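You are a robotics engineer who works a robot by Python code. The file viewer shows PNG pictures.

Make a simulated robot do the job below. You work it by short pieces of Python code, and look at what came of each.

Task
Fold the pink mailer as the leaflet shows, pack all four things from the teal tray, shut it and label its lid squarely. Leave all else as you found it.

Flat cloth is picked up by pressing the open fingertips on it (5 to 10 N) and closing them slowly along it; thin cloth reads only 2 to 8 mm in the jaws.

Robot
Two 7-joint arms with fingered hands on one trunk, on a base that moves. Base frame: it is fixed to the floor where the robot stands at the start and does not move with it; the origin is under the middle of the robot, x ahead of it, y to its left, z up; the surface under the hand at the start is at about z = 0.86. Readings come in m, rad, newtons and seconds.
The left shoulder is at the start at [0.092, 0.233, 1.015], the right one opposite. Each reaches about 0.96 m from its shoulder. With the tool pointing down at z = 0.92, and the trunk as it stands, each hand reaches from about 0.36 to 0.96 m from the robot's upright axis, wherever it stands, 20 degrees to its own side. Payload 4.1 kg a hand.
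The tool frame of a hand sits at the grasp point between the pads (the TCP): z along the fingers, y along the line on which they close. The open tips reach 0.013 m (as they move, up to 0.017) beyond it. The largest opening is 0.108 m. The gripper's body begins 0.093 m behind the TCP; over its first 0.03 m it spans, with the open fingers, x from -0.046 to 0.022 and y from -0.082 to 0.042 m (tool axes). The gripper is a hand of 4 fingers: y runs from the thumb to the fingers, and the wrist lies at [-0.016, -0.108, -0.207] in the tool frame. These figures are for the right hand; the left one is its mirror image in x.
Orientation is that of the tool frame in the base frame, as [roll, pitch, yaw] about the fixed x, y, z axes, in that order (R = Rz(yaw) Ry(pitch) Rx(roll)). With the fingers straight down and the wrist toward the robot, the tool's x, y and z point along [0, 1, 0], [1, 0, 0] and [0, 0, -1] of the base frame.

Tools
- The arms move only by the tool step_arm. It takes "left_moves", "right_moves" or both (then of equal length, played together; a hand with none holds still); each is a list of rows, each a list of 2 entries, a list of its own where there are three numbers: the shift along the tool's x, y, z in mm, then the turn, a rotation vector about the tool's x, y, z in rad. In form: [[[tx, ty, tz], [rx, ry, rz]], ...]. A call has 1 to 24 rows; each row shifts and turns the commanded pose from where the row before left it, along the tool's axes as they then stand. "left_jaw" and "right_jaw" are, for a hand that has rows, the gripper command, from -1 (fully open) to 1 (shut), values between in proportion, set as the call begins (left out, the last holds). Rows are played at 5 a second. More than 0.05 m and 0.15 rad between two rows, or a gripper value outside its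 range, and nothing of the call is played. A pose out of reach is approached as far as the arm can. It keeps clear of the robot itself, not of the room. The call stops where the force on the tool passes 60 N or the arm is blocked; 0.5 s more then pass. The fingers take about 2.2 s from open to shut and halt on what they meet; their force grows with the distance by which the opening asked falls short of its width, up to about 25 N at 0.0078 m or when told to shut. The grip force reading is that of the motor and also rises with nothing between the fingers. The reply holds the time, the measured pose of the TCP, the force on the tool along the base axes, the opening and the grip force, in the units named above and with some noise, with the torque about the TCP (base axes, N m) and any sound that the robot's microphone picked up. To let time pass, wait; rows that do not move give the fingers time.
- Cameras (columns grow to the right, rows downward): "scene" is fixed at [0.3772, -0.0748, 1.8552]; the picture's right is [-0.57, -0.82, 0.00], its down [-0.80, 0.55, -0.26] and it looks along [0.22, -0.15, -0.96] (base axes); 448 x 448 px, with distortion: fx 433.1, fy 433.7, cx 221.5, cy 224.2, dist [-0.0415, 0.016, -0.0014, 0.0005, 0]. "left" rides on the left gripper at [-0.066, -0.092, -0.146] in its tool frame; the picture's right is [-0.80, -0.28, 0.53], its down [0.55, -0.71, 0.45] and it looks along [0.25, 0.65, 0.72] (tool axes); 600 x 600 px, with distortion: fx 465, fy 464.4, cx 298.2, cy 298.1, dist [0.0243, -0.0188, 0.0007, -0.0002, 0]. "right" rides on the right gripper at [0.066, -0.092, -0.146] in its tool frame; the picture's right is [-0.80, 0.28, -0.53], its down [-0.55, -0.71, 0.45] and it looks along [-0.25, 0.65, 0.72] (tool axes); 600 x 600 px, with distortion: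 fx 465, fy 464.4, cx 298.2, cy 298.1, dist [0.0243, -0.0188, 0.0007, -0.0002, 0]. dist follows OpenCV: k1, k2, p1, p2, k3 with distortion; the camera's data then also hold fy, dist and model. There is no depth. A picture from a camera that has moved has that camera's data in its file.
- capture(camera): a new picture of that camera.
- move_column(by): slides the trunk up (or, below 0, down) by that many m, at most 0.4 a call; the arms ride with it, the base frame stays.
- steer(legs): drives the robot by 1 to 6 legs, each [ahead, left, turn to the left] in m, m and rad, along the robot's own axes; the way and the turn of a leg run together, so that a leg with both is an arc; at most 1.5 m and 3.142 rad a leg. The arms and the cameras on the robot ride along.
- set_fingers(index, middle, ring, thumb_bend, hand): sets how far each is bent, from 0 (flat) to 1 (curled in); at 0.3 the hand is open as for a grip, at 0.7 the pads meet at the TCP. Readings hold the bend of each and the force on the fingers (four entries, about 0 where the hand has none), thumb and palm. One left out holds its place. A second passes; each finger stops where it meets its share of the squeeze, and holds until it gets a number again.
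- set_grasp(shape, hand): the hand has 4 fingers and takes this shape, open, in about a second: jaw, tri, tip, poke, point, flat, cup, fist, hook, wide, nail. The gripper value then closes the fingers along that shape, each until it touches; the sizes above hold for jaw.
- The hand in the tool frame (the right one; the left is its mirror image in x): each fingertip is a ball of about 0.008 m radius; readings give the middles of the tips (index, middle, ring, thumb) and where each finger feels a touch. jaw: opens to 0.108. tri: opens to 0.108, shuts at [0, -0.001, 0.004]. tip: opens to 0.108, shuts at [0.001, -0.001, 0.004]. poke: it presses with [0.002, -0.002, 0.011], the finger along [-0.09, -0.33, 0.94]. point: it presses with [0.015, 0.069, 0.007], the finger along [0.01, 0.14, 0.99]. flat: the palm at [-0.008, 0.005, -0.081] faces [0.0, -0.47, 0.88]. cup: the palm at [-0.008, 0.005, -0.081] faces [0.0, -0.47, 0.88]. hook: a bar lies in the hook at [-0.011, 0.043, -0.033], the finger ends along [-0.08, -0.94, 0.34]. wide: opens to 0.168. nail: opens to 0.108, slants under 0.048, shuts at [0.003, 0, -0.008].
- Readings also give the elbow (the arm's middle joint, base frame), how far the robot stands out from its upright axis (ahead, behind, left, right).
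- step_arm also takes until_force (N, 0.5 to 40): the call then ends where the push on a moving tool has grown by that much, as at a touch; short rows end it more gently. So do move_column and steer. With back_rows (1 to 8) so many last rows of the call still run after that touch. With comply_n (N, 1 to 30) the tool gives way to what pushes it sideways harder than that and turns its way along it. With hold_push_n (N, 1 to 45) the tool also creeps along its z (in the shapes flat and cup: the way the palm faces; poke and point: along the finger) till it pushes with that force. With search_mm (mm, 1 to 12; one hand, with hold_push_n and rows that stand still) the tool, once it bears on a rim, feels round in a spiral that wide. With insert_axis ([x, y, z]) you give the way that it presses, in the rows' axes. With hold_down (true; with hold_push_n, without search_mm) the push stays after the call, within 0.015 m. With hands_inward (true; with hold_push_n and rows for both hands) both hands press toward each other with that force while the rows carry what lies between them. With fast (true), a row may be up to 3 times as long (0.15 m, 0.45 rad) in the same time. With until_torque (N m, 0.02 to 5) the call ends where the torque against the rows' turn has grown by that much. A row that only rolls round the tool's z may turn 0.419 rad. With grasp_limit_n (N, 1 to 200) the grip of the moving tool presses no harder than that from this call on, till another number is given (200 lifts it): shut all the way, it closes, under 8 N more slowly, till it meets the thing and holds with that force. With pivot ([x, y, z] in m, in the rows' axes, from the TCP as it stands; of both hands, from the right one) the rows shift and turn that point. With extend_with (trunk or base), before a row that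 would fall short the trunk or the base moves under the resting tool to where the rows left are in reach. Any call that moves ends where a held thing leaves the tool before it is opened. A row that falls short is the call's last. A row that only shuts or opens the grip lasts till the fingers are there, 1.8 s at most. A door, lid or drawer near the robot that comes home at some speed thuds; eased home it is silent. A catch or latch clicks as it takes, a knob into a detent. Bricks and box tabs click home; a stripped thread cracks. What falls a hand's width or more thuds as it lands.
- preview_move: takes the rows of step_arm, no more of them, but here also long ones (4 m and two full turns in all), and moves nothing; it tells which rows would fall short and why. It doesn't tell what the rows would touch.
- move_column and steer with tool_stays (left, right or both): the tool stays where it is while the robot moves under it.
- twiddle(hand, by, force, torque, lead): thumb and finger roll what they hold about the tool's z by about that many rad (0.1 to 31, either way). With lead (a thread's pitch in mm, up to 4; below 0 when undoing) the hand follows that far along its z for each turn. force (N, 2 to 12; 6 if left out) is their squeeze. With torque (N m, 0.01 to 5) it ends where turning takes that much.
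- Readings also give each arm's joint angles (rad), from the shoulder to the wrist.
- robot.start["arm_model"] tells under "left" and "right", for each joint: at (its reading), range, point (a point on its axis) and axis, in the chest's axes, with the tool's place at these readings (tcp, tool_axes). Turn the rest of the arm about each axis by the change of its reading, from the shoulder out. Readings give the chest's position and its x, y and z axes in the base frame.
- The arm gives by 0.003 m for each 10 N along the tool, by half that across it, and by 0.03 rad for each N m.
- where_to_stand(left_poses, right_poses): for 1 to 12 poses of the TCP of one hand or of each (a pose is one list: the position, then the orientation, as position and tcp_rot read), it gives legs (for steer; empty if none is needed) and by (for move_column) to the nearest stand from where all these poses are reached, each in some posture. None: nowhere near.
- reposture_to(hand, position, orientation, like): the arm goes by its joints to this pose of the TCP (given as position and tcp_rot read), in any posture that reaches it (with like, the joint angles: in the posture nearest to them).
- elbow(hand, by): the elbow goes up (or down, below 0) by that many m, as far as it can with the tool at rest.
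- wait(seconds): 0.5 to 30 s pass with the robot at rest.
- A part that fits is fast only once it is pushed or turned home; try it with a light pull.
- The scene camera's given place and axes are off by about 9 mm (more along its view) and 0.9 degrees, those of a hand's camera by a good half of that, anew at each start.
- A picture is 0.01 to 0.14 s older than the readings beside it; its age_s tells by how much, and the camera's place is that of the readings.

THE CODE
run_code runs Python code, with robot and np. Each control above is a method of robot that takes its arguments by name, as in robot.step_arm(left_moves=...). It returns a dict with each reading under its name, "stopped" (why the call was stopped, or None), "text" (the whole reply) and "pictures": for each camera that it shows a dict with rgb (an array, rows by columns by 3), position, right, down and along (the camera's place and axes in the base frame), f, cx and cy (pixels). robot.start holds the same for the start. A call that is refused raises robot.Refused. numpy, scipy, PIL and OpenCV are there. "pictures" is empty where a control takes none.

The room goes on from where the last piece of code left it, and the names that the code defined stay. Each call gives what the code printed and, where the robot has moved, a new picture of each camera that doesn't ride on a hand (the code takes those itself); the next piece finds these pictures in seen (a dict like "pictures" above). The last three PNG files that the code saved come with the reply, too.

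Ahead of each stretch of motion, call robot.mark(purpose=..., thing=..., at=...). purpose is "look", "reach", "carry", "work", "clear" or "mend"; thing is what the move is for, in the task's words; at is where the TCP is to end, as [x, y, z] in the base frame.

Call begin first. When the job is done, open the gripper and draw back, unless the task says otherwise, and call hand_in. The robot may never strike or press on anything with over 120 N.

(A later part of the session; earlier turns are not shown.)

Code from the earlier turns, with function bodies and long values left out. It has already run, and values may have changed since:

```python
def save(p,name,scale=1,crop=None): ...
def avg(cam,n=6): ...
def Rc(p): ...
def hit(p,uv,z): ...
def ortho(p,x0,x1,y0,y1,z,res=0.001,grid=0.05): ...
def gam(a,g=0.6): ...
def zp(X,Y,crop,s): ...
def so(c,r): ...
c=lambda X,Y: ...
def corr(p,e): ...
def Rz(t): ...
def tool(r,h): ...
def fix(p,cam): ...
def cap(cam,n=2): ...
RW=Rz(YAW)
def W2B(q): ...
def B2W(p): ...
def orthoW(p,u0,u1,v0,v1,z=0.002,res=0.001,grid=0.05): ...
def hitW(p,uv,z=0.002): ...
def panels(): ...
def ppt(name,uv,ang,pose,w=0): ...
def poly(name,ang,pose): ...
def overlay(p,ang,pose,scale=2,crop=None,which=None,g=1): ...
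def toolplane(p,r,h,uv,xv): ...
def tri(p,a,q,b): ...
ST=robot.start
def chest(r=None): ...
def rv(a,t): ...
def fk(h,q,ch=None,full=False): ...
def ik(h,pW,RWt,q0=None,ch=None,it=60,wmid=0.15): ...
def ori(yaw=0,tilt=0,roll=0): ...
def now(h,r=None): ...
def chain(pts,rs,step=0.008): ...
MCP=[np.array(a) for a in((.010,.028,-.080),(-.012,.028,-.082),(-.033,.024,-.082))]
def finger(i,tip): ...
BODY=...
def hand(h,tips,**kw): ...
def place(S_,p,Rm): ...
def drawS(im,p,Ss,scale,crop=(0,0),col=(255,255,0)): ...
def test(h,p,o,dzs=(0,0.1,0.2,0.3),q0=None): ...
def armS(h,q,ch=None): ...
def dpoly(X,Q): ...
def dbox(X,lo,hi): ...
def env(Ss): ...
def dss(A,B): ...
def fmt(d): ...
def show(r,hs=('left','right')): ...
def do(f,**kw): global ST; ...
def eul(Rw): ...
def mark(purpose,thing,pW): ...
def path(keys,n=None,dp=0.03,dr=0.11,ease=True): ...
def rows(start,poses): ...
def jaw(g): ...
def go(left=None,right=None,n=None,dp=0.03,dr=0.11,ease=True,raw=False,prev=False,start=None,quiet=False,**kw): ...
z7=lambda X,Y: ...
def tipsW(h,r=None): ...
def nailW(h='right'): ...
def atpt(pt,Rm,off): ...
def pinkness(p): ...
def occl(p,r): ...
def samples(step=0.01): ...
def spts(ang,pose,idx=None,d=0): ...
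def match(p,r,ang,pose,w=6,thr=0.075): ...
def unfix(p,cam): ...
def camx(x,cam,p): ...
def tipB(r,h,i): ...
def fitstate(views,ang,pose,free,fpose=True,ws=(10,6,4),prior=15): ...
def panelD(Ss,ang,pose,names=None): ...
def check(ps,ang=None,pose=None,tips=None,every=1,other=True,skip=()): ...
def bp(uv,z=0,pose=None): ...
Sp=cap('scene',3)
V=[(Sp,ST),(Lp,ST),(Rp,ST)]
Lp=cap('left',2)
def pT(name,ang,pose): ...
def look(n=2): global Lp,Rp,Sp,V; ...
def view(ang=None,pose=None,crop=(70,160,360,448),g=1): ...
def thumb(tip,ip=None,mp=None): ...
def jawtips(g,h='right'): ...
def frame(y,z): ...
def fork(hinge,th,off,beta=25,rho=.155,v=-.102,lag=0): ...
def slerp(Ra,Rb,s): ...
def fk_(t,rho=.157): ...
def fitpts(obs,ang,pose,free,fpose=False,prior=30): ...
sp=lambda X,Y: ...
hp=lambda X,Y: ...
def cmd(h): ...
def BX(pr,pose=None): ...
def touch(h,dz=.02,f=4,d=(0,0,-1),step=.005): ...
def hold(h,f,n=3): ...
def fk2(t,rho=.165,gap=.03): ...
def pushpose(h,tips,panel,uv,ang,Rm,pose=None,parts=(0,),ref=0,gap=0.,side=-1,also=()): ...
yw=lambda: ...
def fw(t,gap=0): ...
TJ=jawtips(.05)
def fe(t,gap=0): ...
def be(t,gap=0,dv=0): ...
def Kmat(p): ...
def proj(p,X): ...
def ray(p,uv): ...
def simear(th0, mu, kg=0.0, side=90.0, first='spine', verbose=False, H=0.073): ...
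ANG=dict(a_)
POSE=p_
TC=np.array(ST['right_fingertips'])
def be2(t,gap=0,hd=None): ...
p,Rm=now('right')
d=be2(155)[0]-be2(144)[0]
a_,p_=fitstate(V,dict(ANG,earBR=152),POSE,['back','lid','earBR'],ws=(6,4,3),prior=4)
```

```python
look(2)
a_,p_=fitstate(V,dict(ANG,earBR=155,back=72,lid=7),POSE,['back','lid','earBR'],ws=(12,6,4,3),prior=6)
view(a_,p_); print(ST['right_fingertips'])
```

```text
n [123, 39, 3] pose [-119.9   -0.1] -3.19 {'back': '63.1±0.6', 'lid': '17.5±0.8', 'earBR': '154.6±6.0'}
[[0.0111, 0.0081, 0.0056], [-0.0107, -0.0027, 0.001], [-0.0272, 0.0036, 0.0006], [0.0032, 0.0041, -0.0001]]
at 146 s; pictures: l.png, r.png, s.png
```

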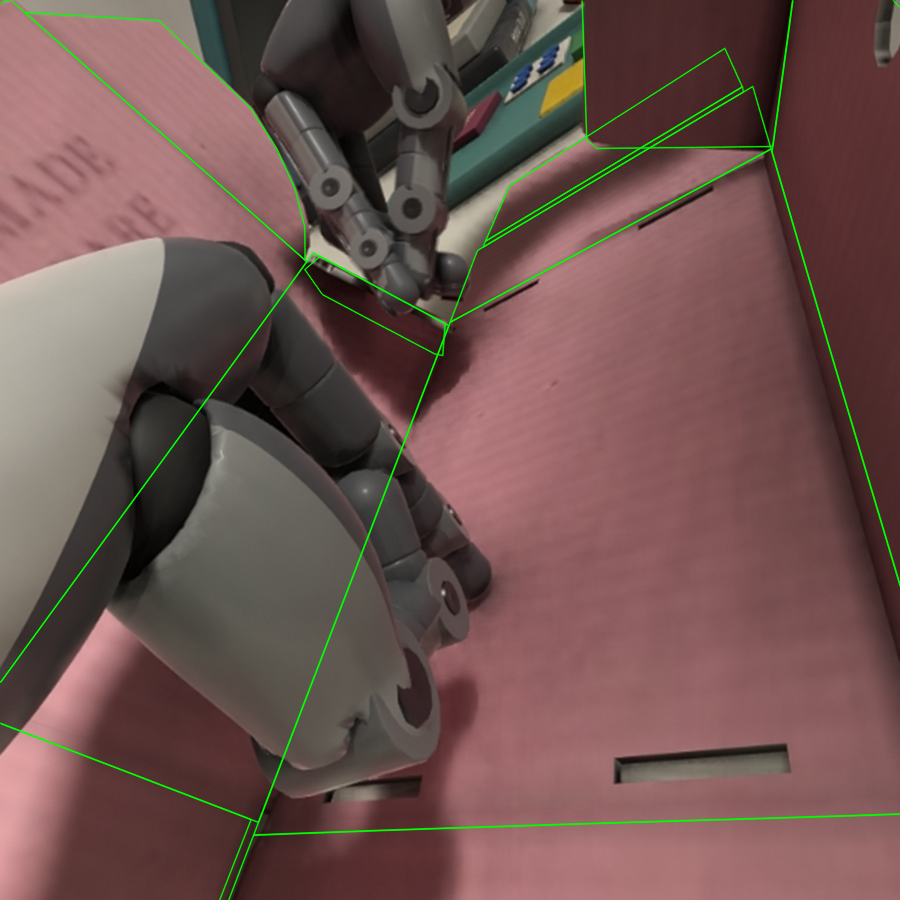

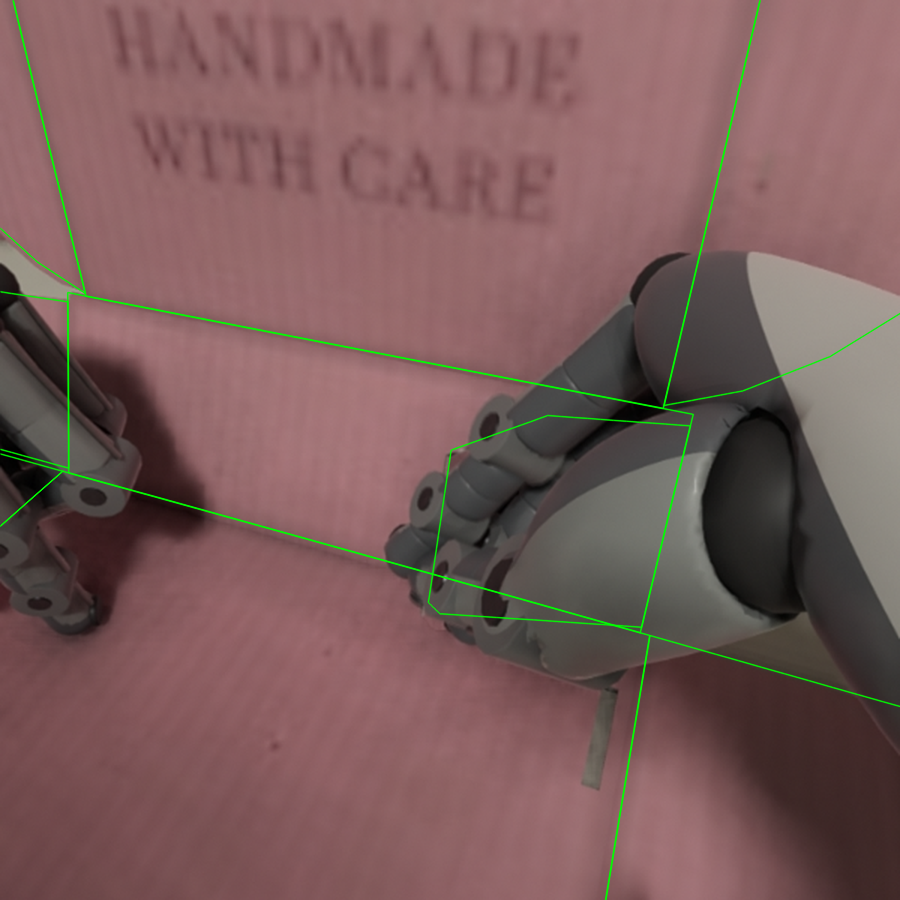

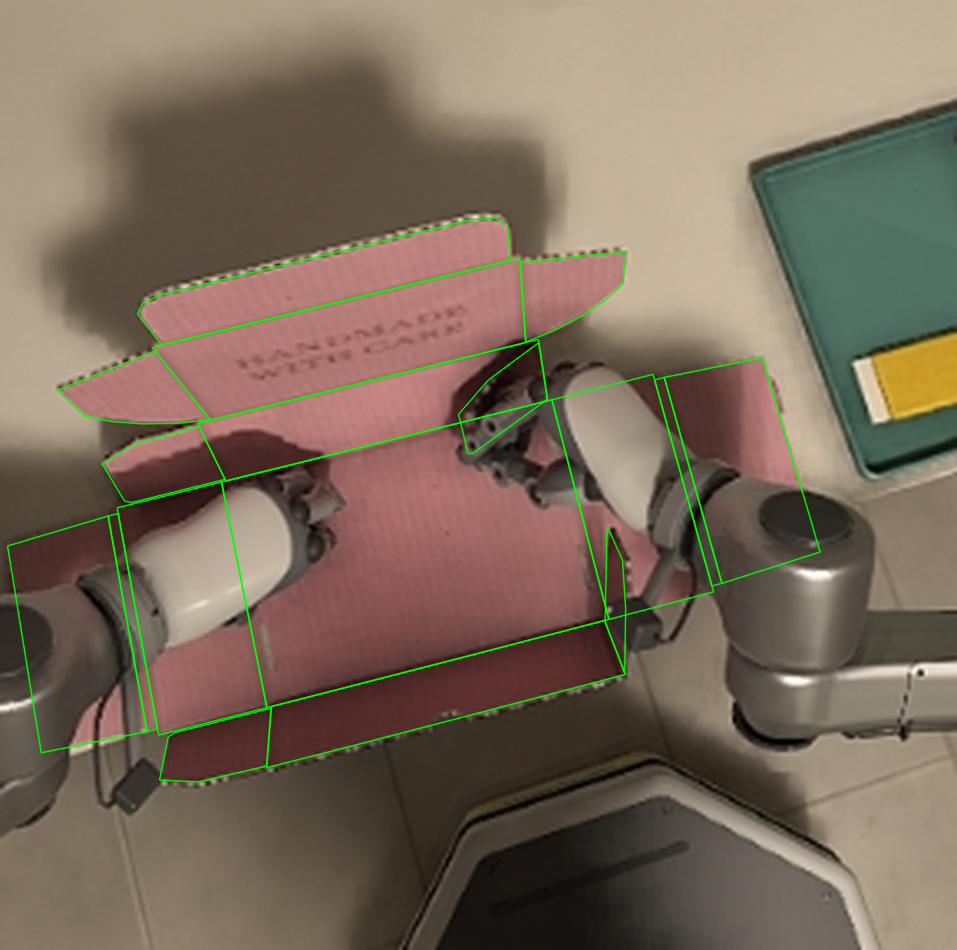

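```python
ANG=dict(a_,earBR=145); POSE=p_; TC=np.array([[.0111,.004,.005],[-.0102,-.001,.001],[-.0272,.0036,.0006],[.0032,.001,.001]])
tb=(138,126,112,98,84,72,64)
def be3(t,gap=0):
    A=dict(ANG,earBR=t,back=np.interp(t,[80,145],[67,63]))
    return pushpose('right',TC,'earBR',(np.interp(t,[0,60,140],[.116,.108,.104]),np.interp(t,[0,60,100],[-.167,-.172,-.18])),A,ori(np.interp(t,[0,140],[12,6]),np.interp(t,[0,140],[0,8]),np.interp(t,[0,50,140],[46,46,36])),gap=gap,parts=(0,1,2,3),ref=3)
back=[be3(t) for t in tb]
print(now('right')[0])
check({'right':back},[dict(ANG,earBR=max(t,80),back=np.interp(t,[80,145],[67,63])) for t in tb],POSE,tips={'right':TC})
print(TJ)
ANGn=dict(ANG,earBR=80,back=67)
def wr(s,gap=0,du=0):
    A=dict(ANGn,sideR=s)
    return pushpose('right',TJ,'innerR',(np.interp(s,[0,8,40],[-.059,-.058,-.04])+du,-.255),A,ori(np.interp(s,[0,90],[35,65]),np.interp(s,[0,90],[60,55]),0),gap=gap,parts=(3,),ref=3)
W0=wr(0,.005); print(W0[0], W0[0]+W0[1]@TJ[3])
ss=(0,4,10,20,31,42,53,64,75,84,90,92)
up=[wr(s) for s in ss]
check({'right':[W0]*3+up},[ANGn]*3+[dict(ANGn,sideR=s) for s in ss],POSE,tips={'right':TJ})
```

```text
[-0.0805 -0.0654  0.0462]
0  | L [-93  57  11] cloth 45 table 1 [idx:base -1] | R [-87 -81  51] e0 m0.41 table 27 [idx:earBR 2] [mid:earBR 5] [rng:earBR 11] [thb:earBR 8] | LR 88
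1  | L [-93  57  11] cloth 45 table 1 [idx:base -1] | R [-95 -94  54] e0 m0.38 table 30 [idx:earBR 2] [mid:earBR 11] [thb:earBR 9] | LR 102
2  | L [-93  57  11] cloth 45 table 1 [idx:base -1] | R [-100 -111   56] e0 m0.36 table 31 [idx:earBR 2] [thb:earBR 10] | LR 120
3  | L [-93  57  11] cloth 45 table 1 [idx:base -1] | R [-101 -128   56] e0 m0.37 table 30 [idx:earBR 2] [thb:earBR 10] | LR 136
4  | L [-93  57  11] cloth 45 table 1 [idx:base -1] | R [ -96 -144   53] e0 m0.39 table 26 [idx:earBR 2] [thb:earBR 10] | LR 152
5  | L [-93  57  11] cloth 45 table 1 [idx:base -1] | R [ -88 -155   50] e0 m0.43 table 23 [idx:earBR 10] | LR 162
6  | L [-93  57  11] cloth 45 table 1 [idx:base -1] | R [ -82 -161   47] e0 m0.46 table 20 | LR 168
[[ 0.009   0.033   0.004 ]
 [-0.01    0.033   0.004 ]
 [-0.028   0.033   0.    ]
 [-0.0027 -0.033   0.003 ]]
[-0.1832 -0.2412  0.0081] [-0.193  -0.2514 -0.022 ]
0  | L [-93  57  11] cloth 45 table 1 [idx:base -1] | R [-183 -241    8] e0 m0.62 table 5 tray 45 [thb:innerR 6] | LR 258
1  | L [-93  57  11] cloth 45 table 1 [idx:base -1] | R [-183 -241    8] e0 m0.62 table 5 tray 45 [thb:innerR 6] | LR 258
2  | L [-93  57  11] cloth 45 table 1 [idx:base -1] | R [-183 -241    8] e0 m0.63 table 5 tray 45 [thb:innerR 6] | LR 258
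3  | L [-93  57  11] cloth 45 table 1 [idx:base -1] | R [-183 -241   15] e0 m0.64 table 5 tray 47 [thb:innerR 1] | LR 257
4  | L [-93  57  11] cloth 45 table 1 [idx:base -1] | R [-183 -242   24] e0 m0.67 table 5 tray 49 [thb:innerR 2] | LR 257
5  | L [-93  57  11] cloth 45 table 1 [idx:base -1] | R [-182 -241   39] e0 m0.66 table 6 tray 48 [thb:innerR 2] | LR 256
6  | L [-93  57  11] cloth 45 table 1 [idx:base -1] | R [-176 -237   66] e0 m0.61 table 28 [thb:innerR 1] | LR 252
7  | L [-93  57  11] cloth 45 table 1 [idx:base -1] | R [-170 -226   93] e0 m0.57  [thb:innerR 2] | LR 244
8  | L [-93  57  11] cloth 45 table 1 [idx:base -1] | R [-165 -211  116] e0 m0.54  [thb:innerR 2] | LR 233
9  | L [-93  57  11] cloth 45 table 1 [idx:base -1] | R [-164 -192  136] e0 m0.51  [thb:innerR 2] | LR 219
10  | L [-93  57  11] cloth 45 table 1 [idx:base -1] | R [-164 -169  151] e0 m0.49  [thb:innerR 2] | LR 203
11  | L [-93  57  11] cloth 45 table 1 [idx:base -1] | R [-163 -145  162] e0 m0.49  [thb:innerR 2] | LR 185
12  | L [-93  57  11] cloth 45 table 1 [idx:base -1] | R [-163 -123  167] e0 m0.50  [thb:innerR 2] | LR 168
13  | L [-93  57  11] cloth 45 table 1 [idx:base -1] | R [-162 -109  169] e0 m0.51  [thb:innerR 2] | LR 157
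14  | L [-93  57  11] cloth 45 table 1 [idx:base -1] | R [-162 -104  169] e0 m0.51  [thb:innerR 2] | LR 153
at 146 s; pictures: none, as the robot has not moved
```

```python
def wr(s,gap=0,du=0):
    A=dict(ANGn,sideR=s)
    return pushpose('right',TJ,'innerR',(np.interp(s,[0,8,40],[-.0605,-.059,-.04])+du,-.255),A,ori(np.interp(s,[0,90],[32,65]),np.interp(s,[0,20,90],[68,68,55]),0),gap=gap,parts=(3,),ref=3)
W0=wr(0,.006); print(W0[0], W0[0]+W0[1]@TJ[3])
zt=W0[1][:,2].copy(); zt[2]=0; zt/=np.linalg.norm(zt)
keys=[back[-1],(np.array([-.10,-.195,.056]),ori(14,15,36)),(np.array([-.19,-.255,.052]),ori(26,50,10)),(W0[0]-zt*.045+[0,0,.008],W0[1]),(W0[0]-zt*.022,W0[1]),W0]
ap=path(keys,15)
check({'right':back[-1:]*2+ap},ANGn,POSE,tips={'right':TJ})
```

```text
[-0.1878 -0.244   0.0132] [-0.1945 -0.2513 -0.0185]
0  | L [-93  57  11] cloth 45 table 1 [idx:base -1] | R [ -82 -161   47] e0 m0.46 table 21 | LR 169
1  | L [-93  57  11] cloth 45 table 1 [idx:base -1] | R [ -82 -161   47] e0 m0.46 table 21 | LR 169
2  | L [-93  57  11] cloth 45 table 1 [idx:base -1] | R [ -87 -172   51] e0 m0.43 table 27 | LR 179
3  | L [-93  57  11] cloth 45 table 1 [idx:base -1] | R [ -93 -184   54] e0 m0.39 table 34 | LR 191
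4  | L [-93  57  11] cloth 45 table 1 [idx:base -1] | R [-101 -196   56] e0 m0.36 table 37 | LR 203
5  | L [-93  57  11] cloth 45 table 1 [idx:base -1] | R [-112 -207   56] e0 m0.34 table 34 | LR 214
6  | L [-93  57  11] cloth 45 table 1 [idx:base -1] | R [-125 -218   56] e0 m0.33 table 31 | LR 226
7  | L [-93  57  11] cloth 45 table 1 [idx:base -1] | R [-141 -229   55] e0 m0.32 table 28 | LR 238
8  | L [-93  57  11] cloth 45 table 1 [idx:base -1] | R [-158 -239   54] e0 m0.34 table 24 | LR 251
9  | L [-93  57  11] cloth 45 table 1 [idx:base -1] | R [-174 -248   53] e0 m0.37 table 24 | LR 263
10  | L [-93  57  11] cloth 45 table 1 [idx:base -1] | R [-189 -254   52] e0 m0.42 table 29 | LR 273
11  | L [-93  57  11] cloth 45 table 1 [idx:base -1] | R [-203 -260   47] e0 m0.49 table 33 [thb:innerR 13] | LR 282
12  | L [-93  57  11] cloth 45 table 1 [idx:base -1] | R [-216 -265   37] e0 m0.59 table 39 tray 48 | LR 292
13  | L [-93  57  11] cloth 45 table 1 [idx:base -1] | R [-225 -267   26] e0 m0.62 table 44 tray 46 | LR 298
14  | L [-93  57  11] cloth 45 table 1 [idx:base -1] | R [-222 -265   18] e0 m0.60 table 40 tray 40 | LR 295
15  | L [-93  57  11] cloth 45 table 1 [idx:base -1] | R [-202 -253   13] e0 m0.59 table 21 tray 36 [thb:innerR 13] | LR 277
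16  | L [-93  57  11] cloth 45 table 1 [idx:base -1] | R [-188 -244   13] e0 m0.58 table 7 tray 42 [thb:innerR 8] | LR 264
at 146 s; pictures: none, as the robot has not moved
```

```python
mark('clear','right back ear',back[-1][0])
r=go(right=back,raw=True)
mark('reach','right side wall of the pink mailer',W0[0])
r=go(right=[(ap[0][0],ap[0][1])]+ap[1:],raw=True,right_jaw=jaw(0.05))
print(r['right_fingertips']); print(tipsW('right').round(4))
look(2)
a_,p_=fitstate(V,ANGn,POSE,['back','lid','earBR','front','earFR'],ws=(12,6,4,3),prior=6)
view(a_,p_)
```

```text
t 147.9 stopped: None
right W [ -81.9 -163.8   49.4] y [0.991 0.12  0.052] z [-0.048  0.702 -0.71 ] F [-3.9 -2.2  3.3] gap 0.0 ff [0.1, 0.0, 0.0, 0.0, 0.0, 0.0] q [ 0.5   1.01 -1.03  2.06  0.45 -0.46  1.55]
  > right joints allow a turn about the tool's z of: [2.094, -6.283]
t 151.6 stopped: None
right W [-188.6 -241.7   14.8] y [0.321 0.199 0.926] z [ 0.787  0.488 -0.378] F [ 0.3 -0.4  0.2] gap 0.0485 ff [0.0, 0.1, 0.0, 0.0, 0.0, 0.1] q [-0.4   0.2  -0.16  1.78 -0.66  0.65  0.81]
  > right joints allow a turn about the tool's z of: [0.873, -3.491]
[[0.0081, 0.033, 0.0036], [-0.01, 0.0332, 0.0037], [-0.0269, 0.0331, 0.0001], [-0.0022, -0.0324, 0.0029]]
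[[-0.1794 -0.2265  0.044 ]
 [-0.1697 -0.2418  0.0441]
 [-0.1637 -0.2579  0.0454]
 [-0.1955 -0.2486 -0.0163]]
n [46, 35, 39] pose [-120.6  -10.9] -0.05 {'back': '75.2±1.2', 'lid': '3.4±1.7', 'earBR': '66.8±1.0', 'front': '67.1±0.9', 'earFR': '77.4±6.0'}
at 152 s; pictures: scene, l.png, r.png, s.png
```

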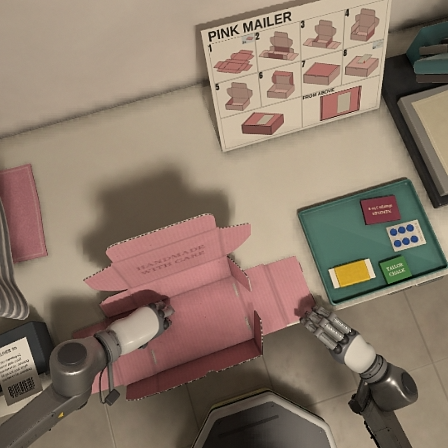

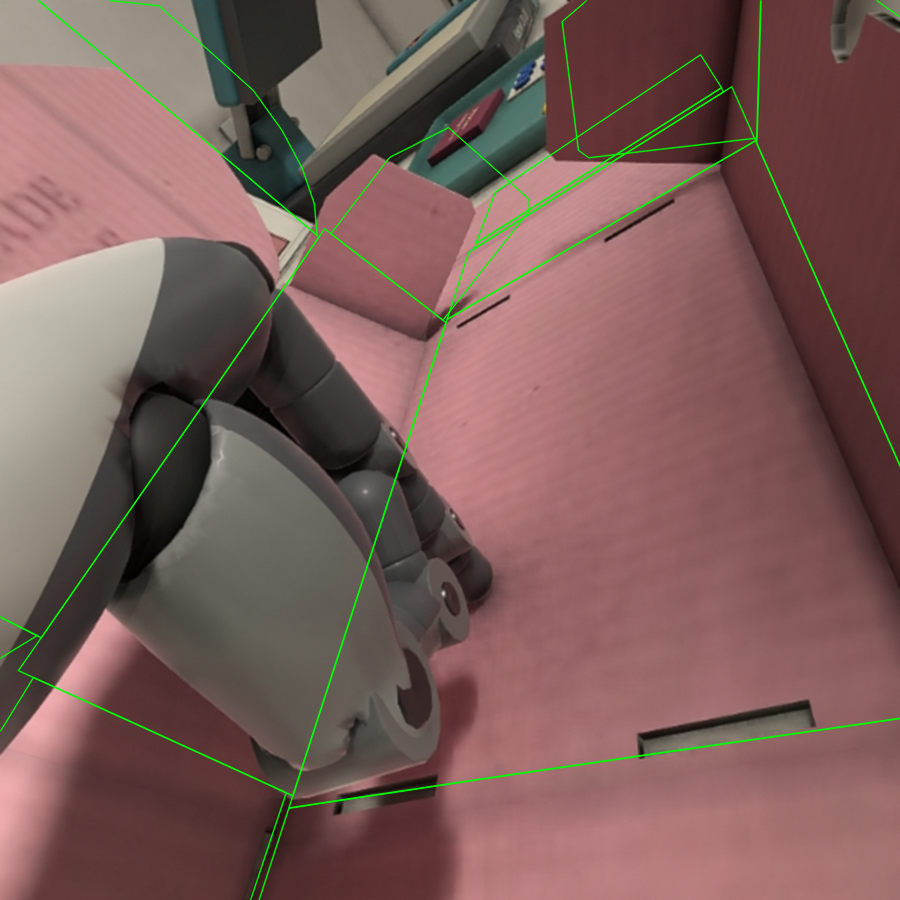

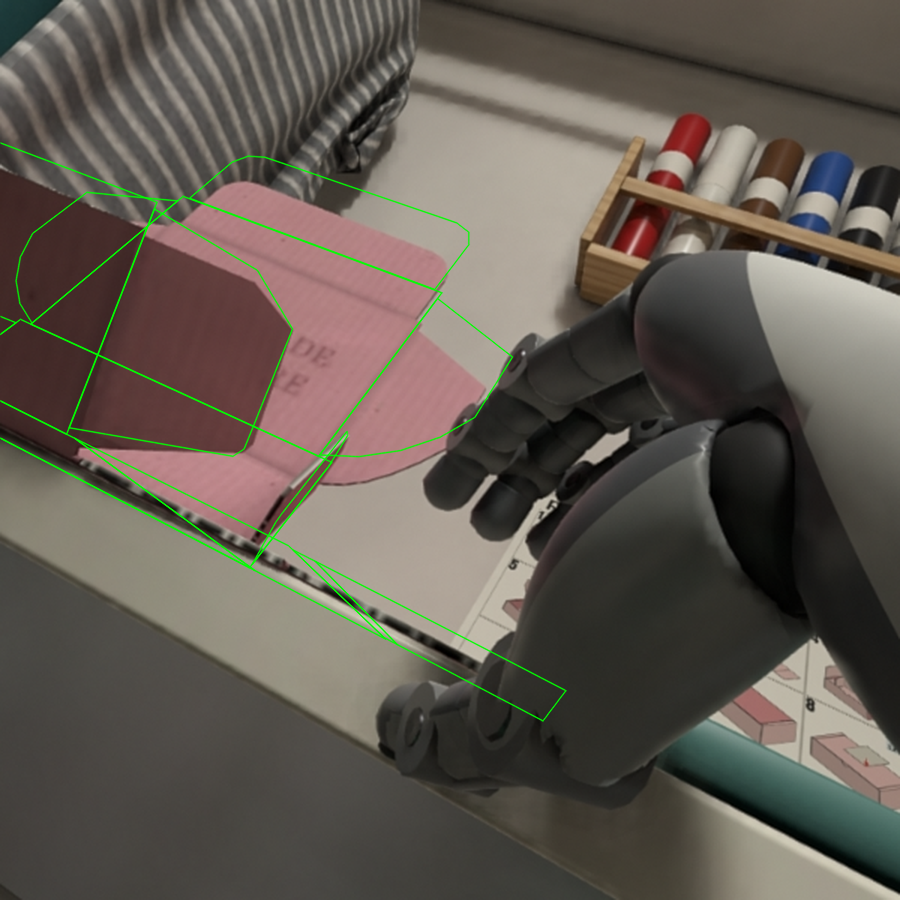

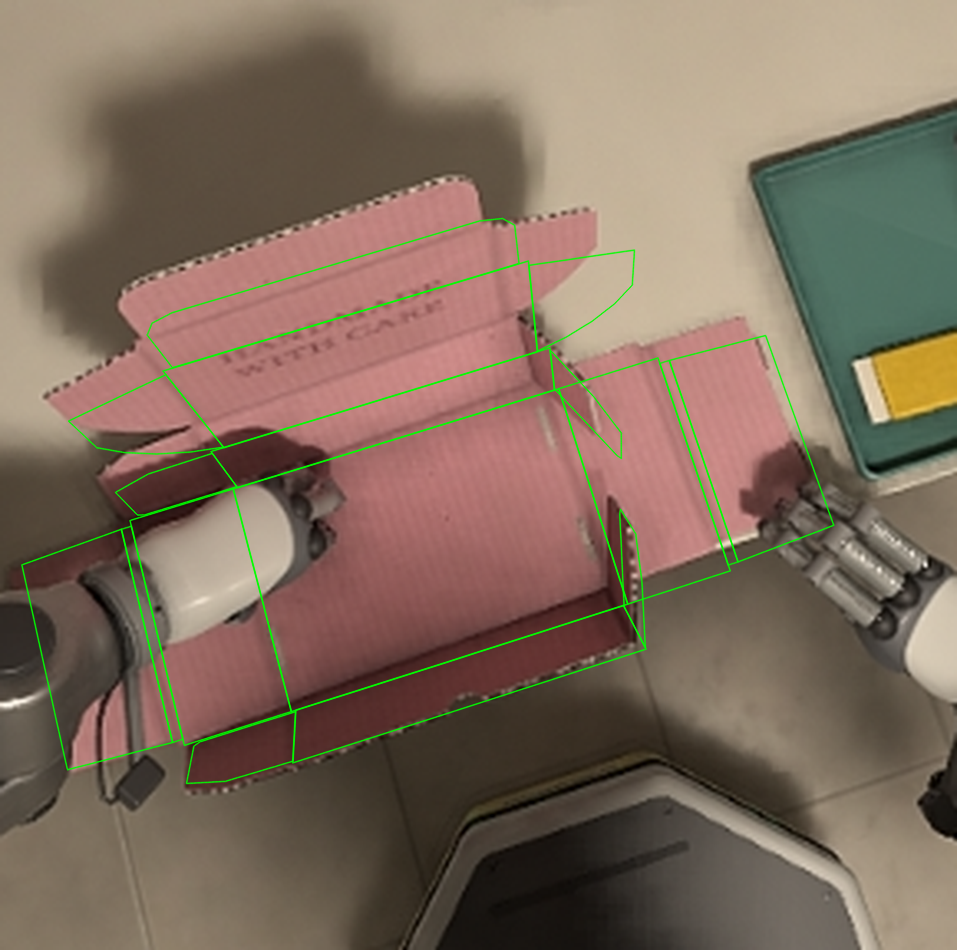

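```python
obs=[(Sp,'innerR',(.0686,-.2675),sp(745,318)),(Sp,'sideR',(.076,-.19),sp(637,343)),(Sp,'innerL',(-.0686,.2675),sp(68,768)),(Sp,'front',(-.1465,-.114),sp(634,643)),(Sp,'dustR',(.2629,-.169),sp(596,210)),(Sp,'dustL',(.2629,.169),sp(44,397)),(Sp,'back',(.148,-.114),sp(520,314)),(Lp,'base',(.076,-.115),hp(427,340)),(Lp,'base',(-.076,-.115),hp(720,168))]
a_,p_=fitpts(obs,dict(ANGn,back=60),POSE,['back','lid','front'],fpose=True)
a_,p_=fitstate(V,a_,p_,['back','lid','earBR','front','earFR'],ws=(8,6,4,3),prior=6)
view(a_,p_); show(ST,('left','right'))
```

```text
res [-0.5 -0.6  0.1 -0.3 -4.1  1.2  0.7 -0.2  0.9  0.5 -0.1 -0.8  0.1 -0.1 -0.9  0.6  1.3 -0.6] pose [-111.8   -3.2] 1.67 {'back': np.float64(61.6), 'lid': np.float64(16.9), 'front': np.float64(60.6)}
n [136, 36, 76] pose [-113.6   -3.9] 2.19 {'back': '60.3±0.6', 'lid': '18.0±0.7', 'earBR': '71.2±0.7', 'front': '62.7±0.5', 'earFR': '81.8±2.6'}
t 151.6 stopped: None
left W [-90.6  57.3  11.5] y [ 0.297 -0.893  0.337] z [ 0.104 -0.32  -0.942] F [ 5.7 -3.5 16.3] gap 0.0 ff [16.5, 0.0, 0.0, 0.0, 0.1, 0.0] q [ 1.01  1.06 -1.67  1.8  -0.05  0.15  1.14]
right W [-188.6 -241.7   14.8] y [0.321 0.199 0.926] z [ 0.787  0.488 -0.378] F [ 0.3 -0.4  0.2] gap 0.0485 ff [0.0, 0.1, 0.0, 0.0, 0.0, 0.1] q [-0.4   0.2  -0.16  1.78 -0.66  0.65  0.81]
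  > right joints allow a turn about the tool's z of: [0.873, -3.491]
at 152 s; pictures: l.png, r.png, s.png
```

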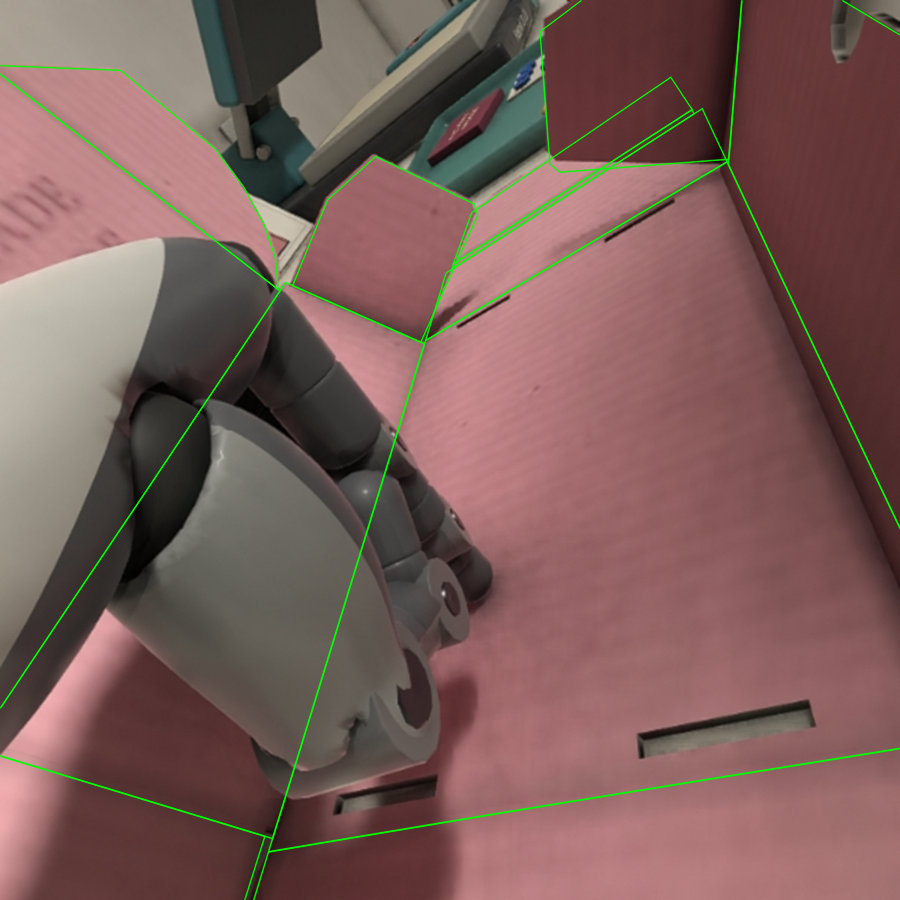

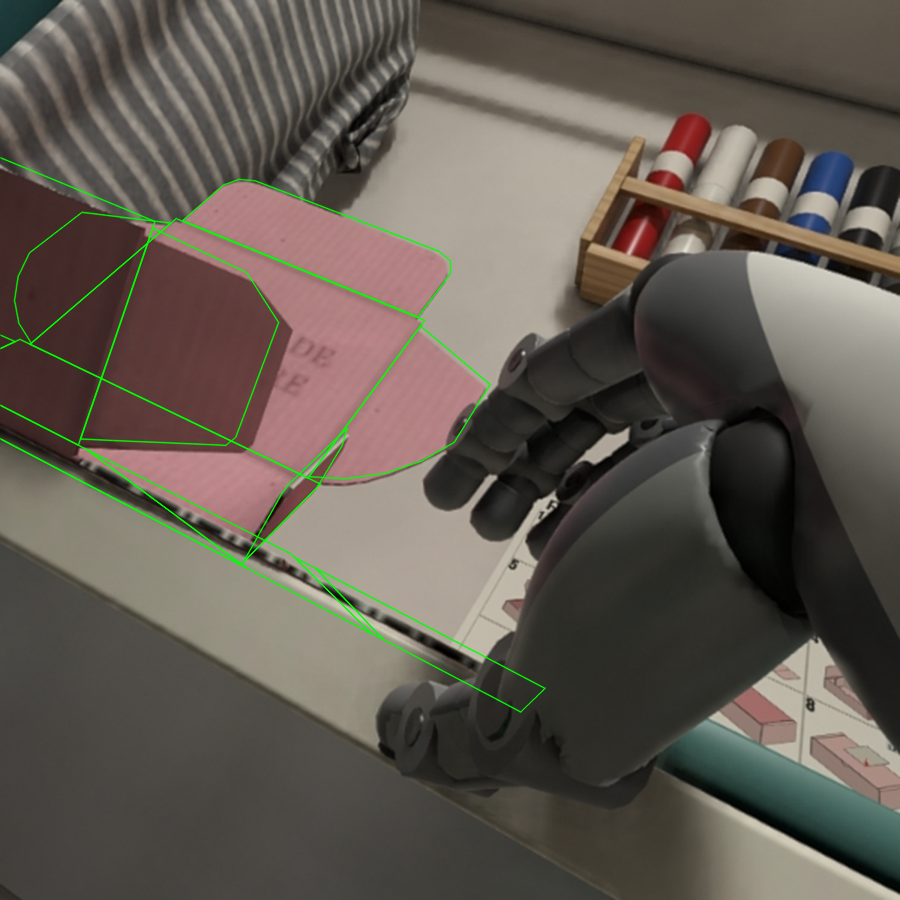

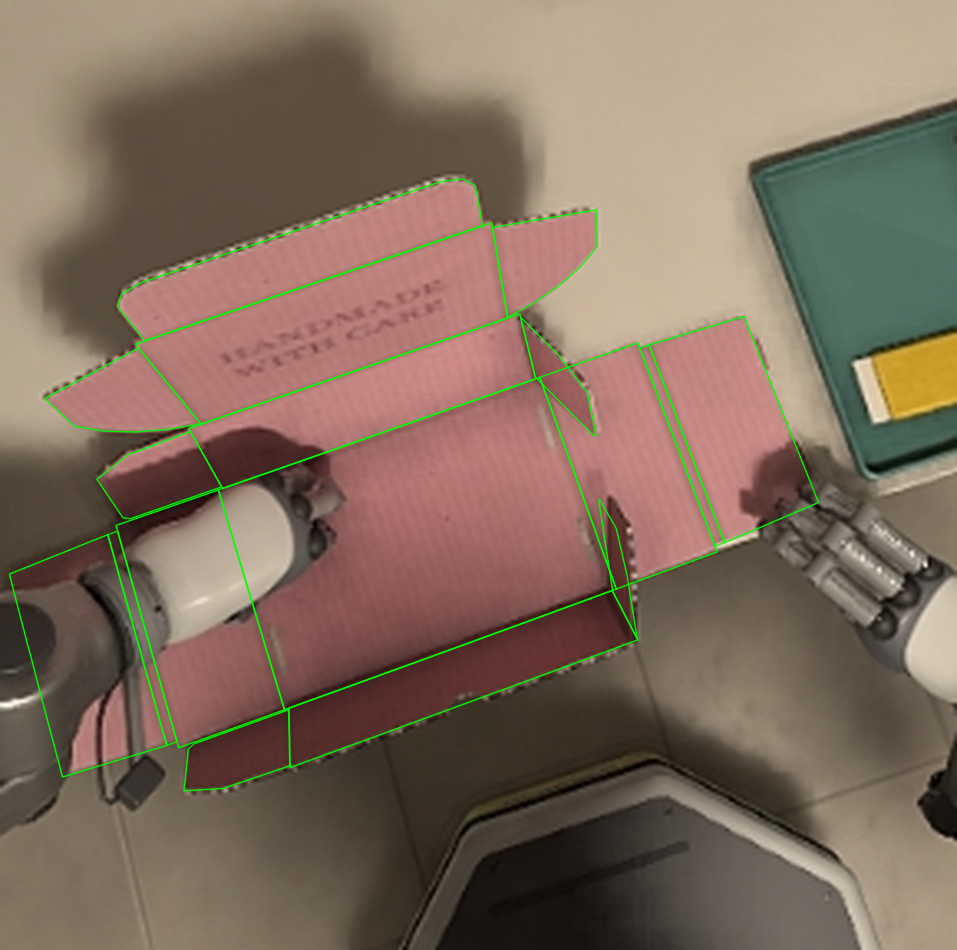

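```python
ANG=dict(a_,earFR=78); POSE=[-.1130,-.0037,np.radians(2.0)]; TJ=np.array(ST['right_fingertips'])
Rh=ori(28,42,0)
e=bp((.0698,-.24)); print('far edge',e)
T0=atpt(e+[.014,0,.016],Rh,TJ[3]); print(T0 if not isinstance(T0,tuple) else T0[0])
```

```text
far edge [-0.0349 -0.2411  0.    ]
[-0.0024 -0.2288  0.0398]
at 152 s; pictures: none, as the robot has not moved
```

```python
p,Rm=now('right')
keys=[(p,Rm),(p+[-.012,-.003,.030],Rm),atpt([-.165,-.25,.030],ori(31,60,0),TJ[3]),atpt([-.06,-.243,.028],ori(28,45,0),TJ[3]),T0]
ap=path(keys,13)
check({'right':ap},ANG,POSE,tips={'right':TJ})
```

```text
0  | L [-91  57  12] cloth 44 table 1 [idx:base -1] | R [-196 -243   28] e0 m0.62 table 15 | LR 267
1  | L [-91  57  12] cloth 44 table 1 [idx:base -1] | R [-200 -245   41] e0 m0.63 table 21 | LR 270
2  | L [-91  57  12] cloth 44 table 1 [idx:base -1] | R [-197 -244   50] e0 m0.61 table 22 | LR 269
3  | L [-91  57  12] cloth 44 table 1 [idx:base -1] | R [-176 -243   57] e0 m0.58 table 19 tray 48 | LR 261
4  | L [-91  57  12] cloth 44 table 1 [idx:base -1] | R [-151 -241   60] e0 m0.57 table 22 tray 40 | LR 252
5  | L [-91  57  12] cloth 44 table 1 [idx:base -1] | R [-129 -239   59] e0 m0.58 table 23 tray 38 | LR 245
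6  | L [-91  57  12] cloth 44 table 1 [idx:base -1] | R [-106 -237   58] e0 m0.59 table 23 tray 41 | LR 239
7  | L [-91  57  12] cloth 44 table 1 [idx:base -1] | R [ -84 -235   57] e0 m0.60 table 22 tray 44 | LR 236
8  | L [-91  57  12] cloth 44 table 1 [idx:base -1] | R [ -63 -233   55] e0 m0.63 table 21 tray 46 | LR 235
9  | L [-91  57  12] cloth 44 table 1 [idx:base -1] | R [ -43 -231   53] e0 m0.66 table 20 tray 42 | LR 236
10  | L [-91  57  12] cloth 44 table 1 [idx:base -1] | R [ -27 -230   49] e0 m0.69 table 17 tray 28 [thb:innerR 15] | LR 238
11  | L [-91  57  12] cloth 44 table 1 [idx:base -1] | R [ -13 -229   44] e0 m0.73 table 12 tray 16 [thb:innerR 10] | LR 241
12  | L [-91  57  12] cloth 44 table 1 [idx:base -1] | R [  -2 -229   40] e0 m0.77 table 8 tray 6 [thb:innerR 12] | LR 244
at 152 s; pictures: none, as the robot has not moved
```

```python
print(B2W(ST['right_elbow']).round(3))
for tl,hd in((22,20),(28,15)):
    Rh=ori(hd,tl,0); T0=atpt(e+[.014,0,.016],Rh,TJ[3])
    keys=[(p,Rm),(p+[-.012,-.003,.030],ori(31,64,0)),atpt([-.165,-.25,.030],ori(29,52,0),TJ[3]),atpt([-.06,-.243,.028],ori(hd+1,tl+5,0),TJ[3]),T0]
    ap=path(keys,13)
    check({'right':ap},ANG,POSE,tips={'right':TJ},every=2)
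```

```text
[-0.709 -0.353  0.046]
0  | L [-91  57  12] cloth 44 table 1 [idx:base -1] | R [-196 -243   29] e0 m0.63 table 16 | LR 267
2  | L [-91  57  12] cloth 44 table 1 [idx:base -1] | R [-195 -244   50] e0 m0.54 table 24 | LR 266
4  | L [-91  57  12] cloth 44 table 1 [idx:base -1] | R [-149 -239   57] e0 m0.49 table 22 tray 42 | LR 248
6  | L [-91  57  12] cloth 44 table 1 [idx:base -1] | R [-104 -236   55] e0 m0.46 table 24 tray 46 | LR 236
8  | L [-91  57  12] cloth 44 table 1 [idx:base -1] | R [ -59 -233   49] e0 m0.46 table 22 | LR 235
10  | L [-91  57  12] cloth 44 table 1 [idx:base -1] | R [ -21 -230   42] e0 m0.53 table 17 | LR 241
12  | L [-91  57  12] cloth 44 table 1 [idx:base -1] | R [   6 -229   31] e0 m0.61 table 8 [thb:innerR 12] | LR 245
0  | L [-91  57  12] cloth 44 table 1 [idx:base -1] | R [-196 -243   29] e0 m0.63 table 16 | LR 267
2  | L [-91  57  12] cloth 44 table 1 [idx:base -1] | R [-196 -244   49] e0 m0.55 table 24 | LR 267
4  | L [-91  57  12] cloth 44 table 1 [idx:base -1] | R [-152 -240   57] e0 m0.49 table 22 tray 43 | LR 249
6  | L [-91  57  12] cloth 44 table 1 [idx:base -1] | R [-106 -237   56] e0 m0.47 table 23 tray 45 | LR 239
8  | L [-91  57  12] cloth 44 table 1 [idx:base -1] | R [ -59 -235   51] e0 m0.48 table 22 | LR 240
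10  | L [-91  57  12] cloth 44 table 1 [idx:base -1] | R [ -21 -233   44] e0 m0.54 table 17 | LR 247
12  | L [-91  57  12] cloth 44 table 1 [idx:base -1] | R [   5 -232   34] e0 m0.61 table 8 [thb:innerR 12] | LR 236
at 152 s; pictures: none, as the robot has not moved
```

```python
Rh=ori(20,22,0); T0=atpt(e+[.013,0,.015],Rh,TJ[3])
keys=[(p,Rm),(p+[-.012,-.003,.030],ori(31,64,0)),atpt([-.165,-.25,.030],ori(29,52,0),TJ[3]),atpt([-.06,-.243,.028],ori(21,27,0),TJ[3]),T0]
ap=path(keys,13)
mark('mend','turn the blank back so its right wing overhangs',T0[0])
r=go(right=ap,raw=True)
r=touch('right',.015,4,step=.003); show(r,('right',)); print(tipsW('right').round(4))
look(1); view(ANG,POSE)
```

```text
t 154.7 stopped: None
right W [   6.8 -227.3   27.5] y [0.871 0.32  0.373] z [ 0.352  0.124 -0.928] F [ 0.1 -1.   0.5] gap 0.0485 ff [0.0, 0.0, 0.0, 0.0, 0.0, 0.1] q [ 0.55  0.9  -1.04  1.91 -0.02 -0.74  1.19]
  > right joints allow a turn about the tool's z of: [2.269, -5.76]
t 155.7 stopped: stopped in row 3 (right hand): the force on the tool changed by as much as was asked; the commanded pose now lies on the row's line, as far along as the tool got
right W [   5.2 -228.7   26.1] y [0.871 0.322 0.372] z [ 0.352  0.123 -0.928] F [-0.3 -1.1  1.1] gap 0.0498 ff [0.0, 0.0, 0.0, 0.0, 0.9, 0.0] q [ 0.55  0.9  -1.04  1.91 -0.02 -0.74  1.19]
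  > right joints allow a turn about the tool's z of: [2.269, -5.76]
  > stopped in row 3 (right hand): the force on the tool changed by as much as was asked; the commanded pose now lies on the row's line, as far along as the tool got
[[ 0.0324 -0.21    0.035 ]
 [ 0.0388 -0.227   0.0351]
 [ 0.0433 -0.2433  0.0385]
 [-0.0212 -0.2408  0.0114]]
at 156 s; pictures: scene, l.png, r.png, s.png
```

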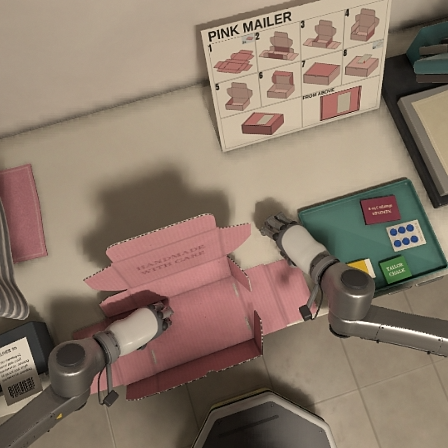

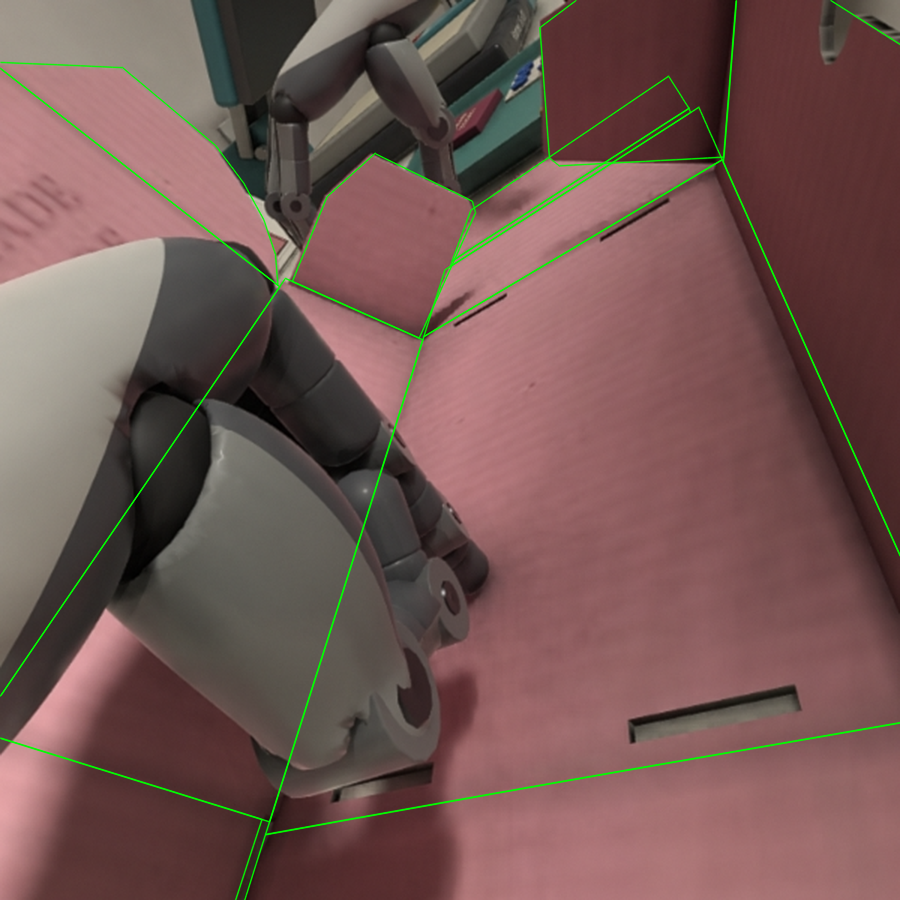

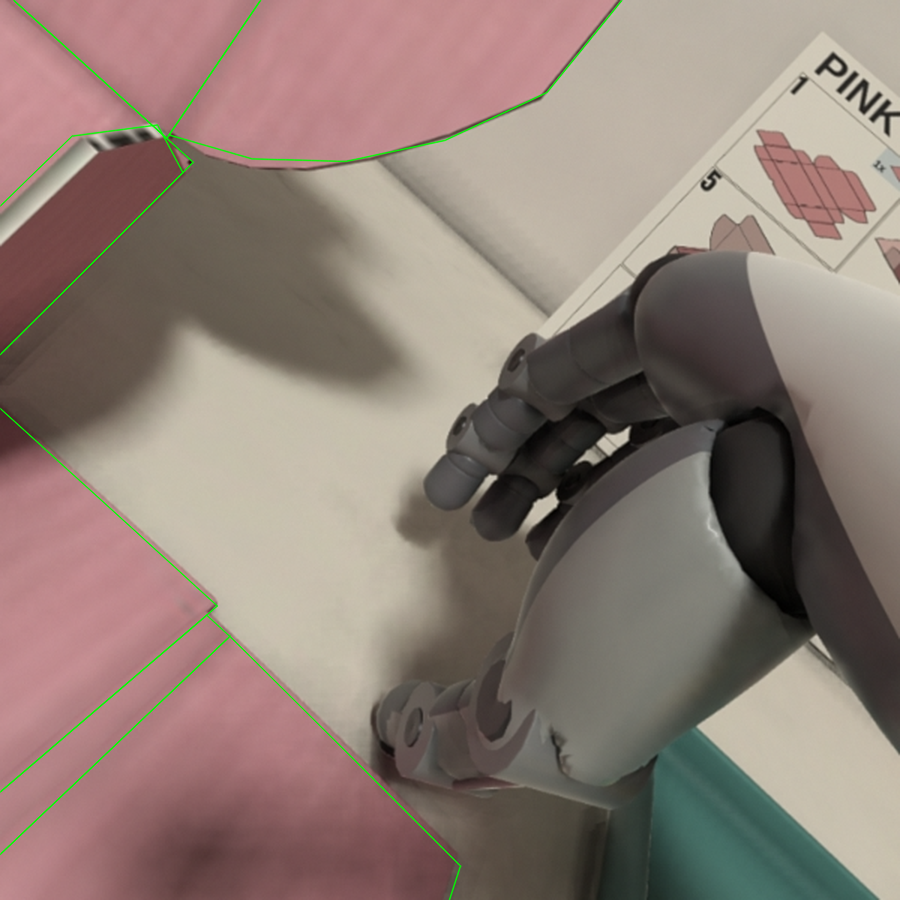

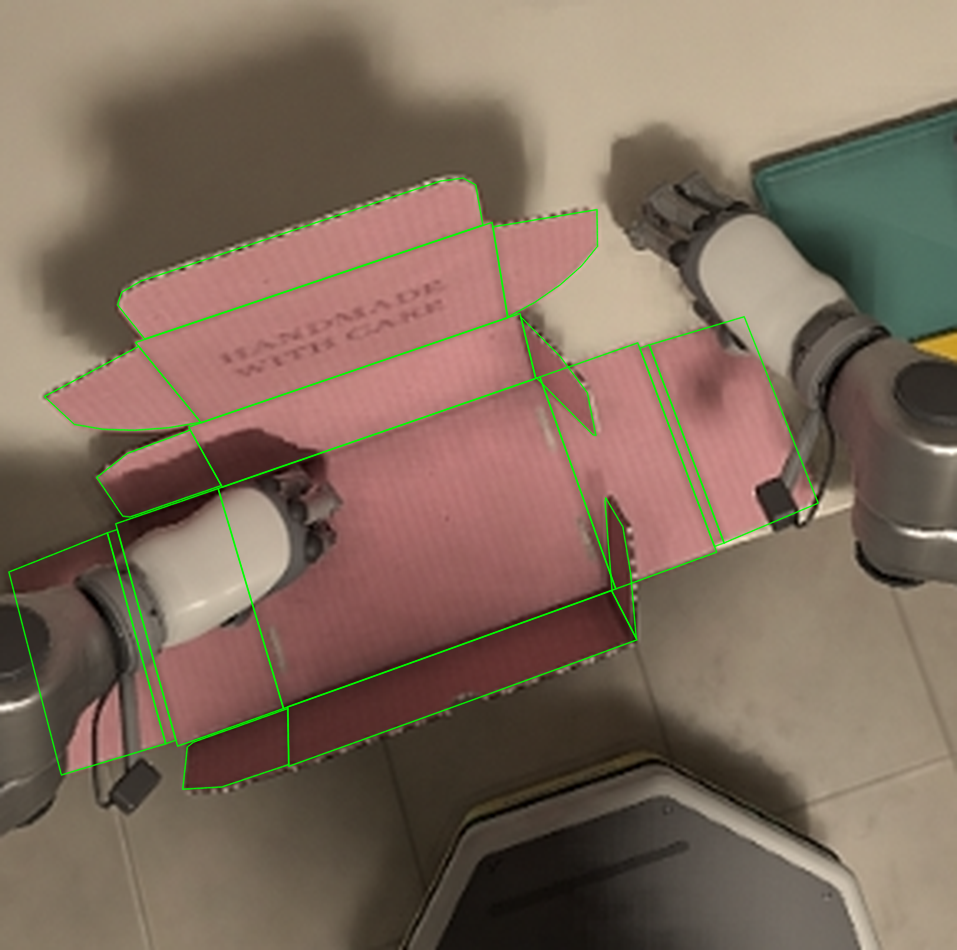

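```python
p,Rm=now('right'); d=np.array([-.036,-.003,0])
ps=[(p+d*f+[0,0,-.0018],Rm) for f in(.06,.2,.4,.6,.8,.94,1)]
mark('mend','turn the blank back so its right wing overhangs',ps[-1][0])
r=go(right=ps,raw=True); print(tipsW('right').round(4)); show(r,('left',))
look(2)
a_,p_=fitstate(V,ANG,[-.120,.0,np.radians(-3.2)],['back','lid','earBR','front','earFR'],ws=(12,6,4,3),prior=3)
view(a_,p_)
```

```text
t 157.5 stopped: None
right W [ -29.8 -229.1   27.6] y [0.87  0.32  0.374] z [ 0.354  0.122 -0.927] F [ 6.  -0.1  5.7] gap 0.0496 ff [0.1, 0.1, 0.0, 0.0, 7.9, 0.1] q [ 0.47  0.93 -1.02  2.01 -0.08 -0.78  1.2 ]
  > right joints allow a turn about the tool's z of: [2.094, -5.585]
[[-0.0026 -0.2105  0.0366]
 [ 0.0038 -0.2274  0.0367]
 [ 0.0082 -0.2437  0.0401]
 [-0.0546 -0.2404  0.0139]]
t 157.5 stopped: None
left W [-95.2  59.9  10.6] y [ 0.293 -0.894  0.339] z [ 0.098 -0.324 -0.941] F [-4.7  3.1 18.3] gap 0.0 ff [18.9, 0.1, 0.1, 0.0, 0.1, 0.1] q [ 1.    1.06 -1.68  1.8  -0.05  0.15  1.14]
  > right joints allow a turn about the tool's z of: [2.094, -5.585]
n [126, 34, 45] pose [-120.    -1.7] -2.03 {'back': '60.5±0.4', 'lid': '18.3±0.6', 'earBR': '71.3±0.3', 'front': '63.2±0.4', 'earFR': '78.3±1.4'}
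at 157 s; pictures: scene, l.png, r.png, s.png
```

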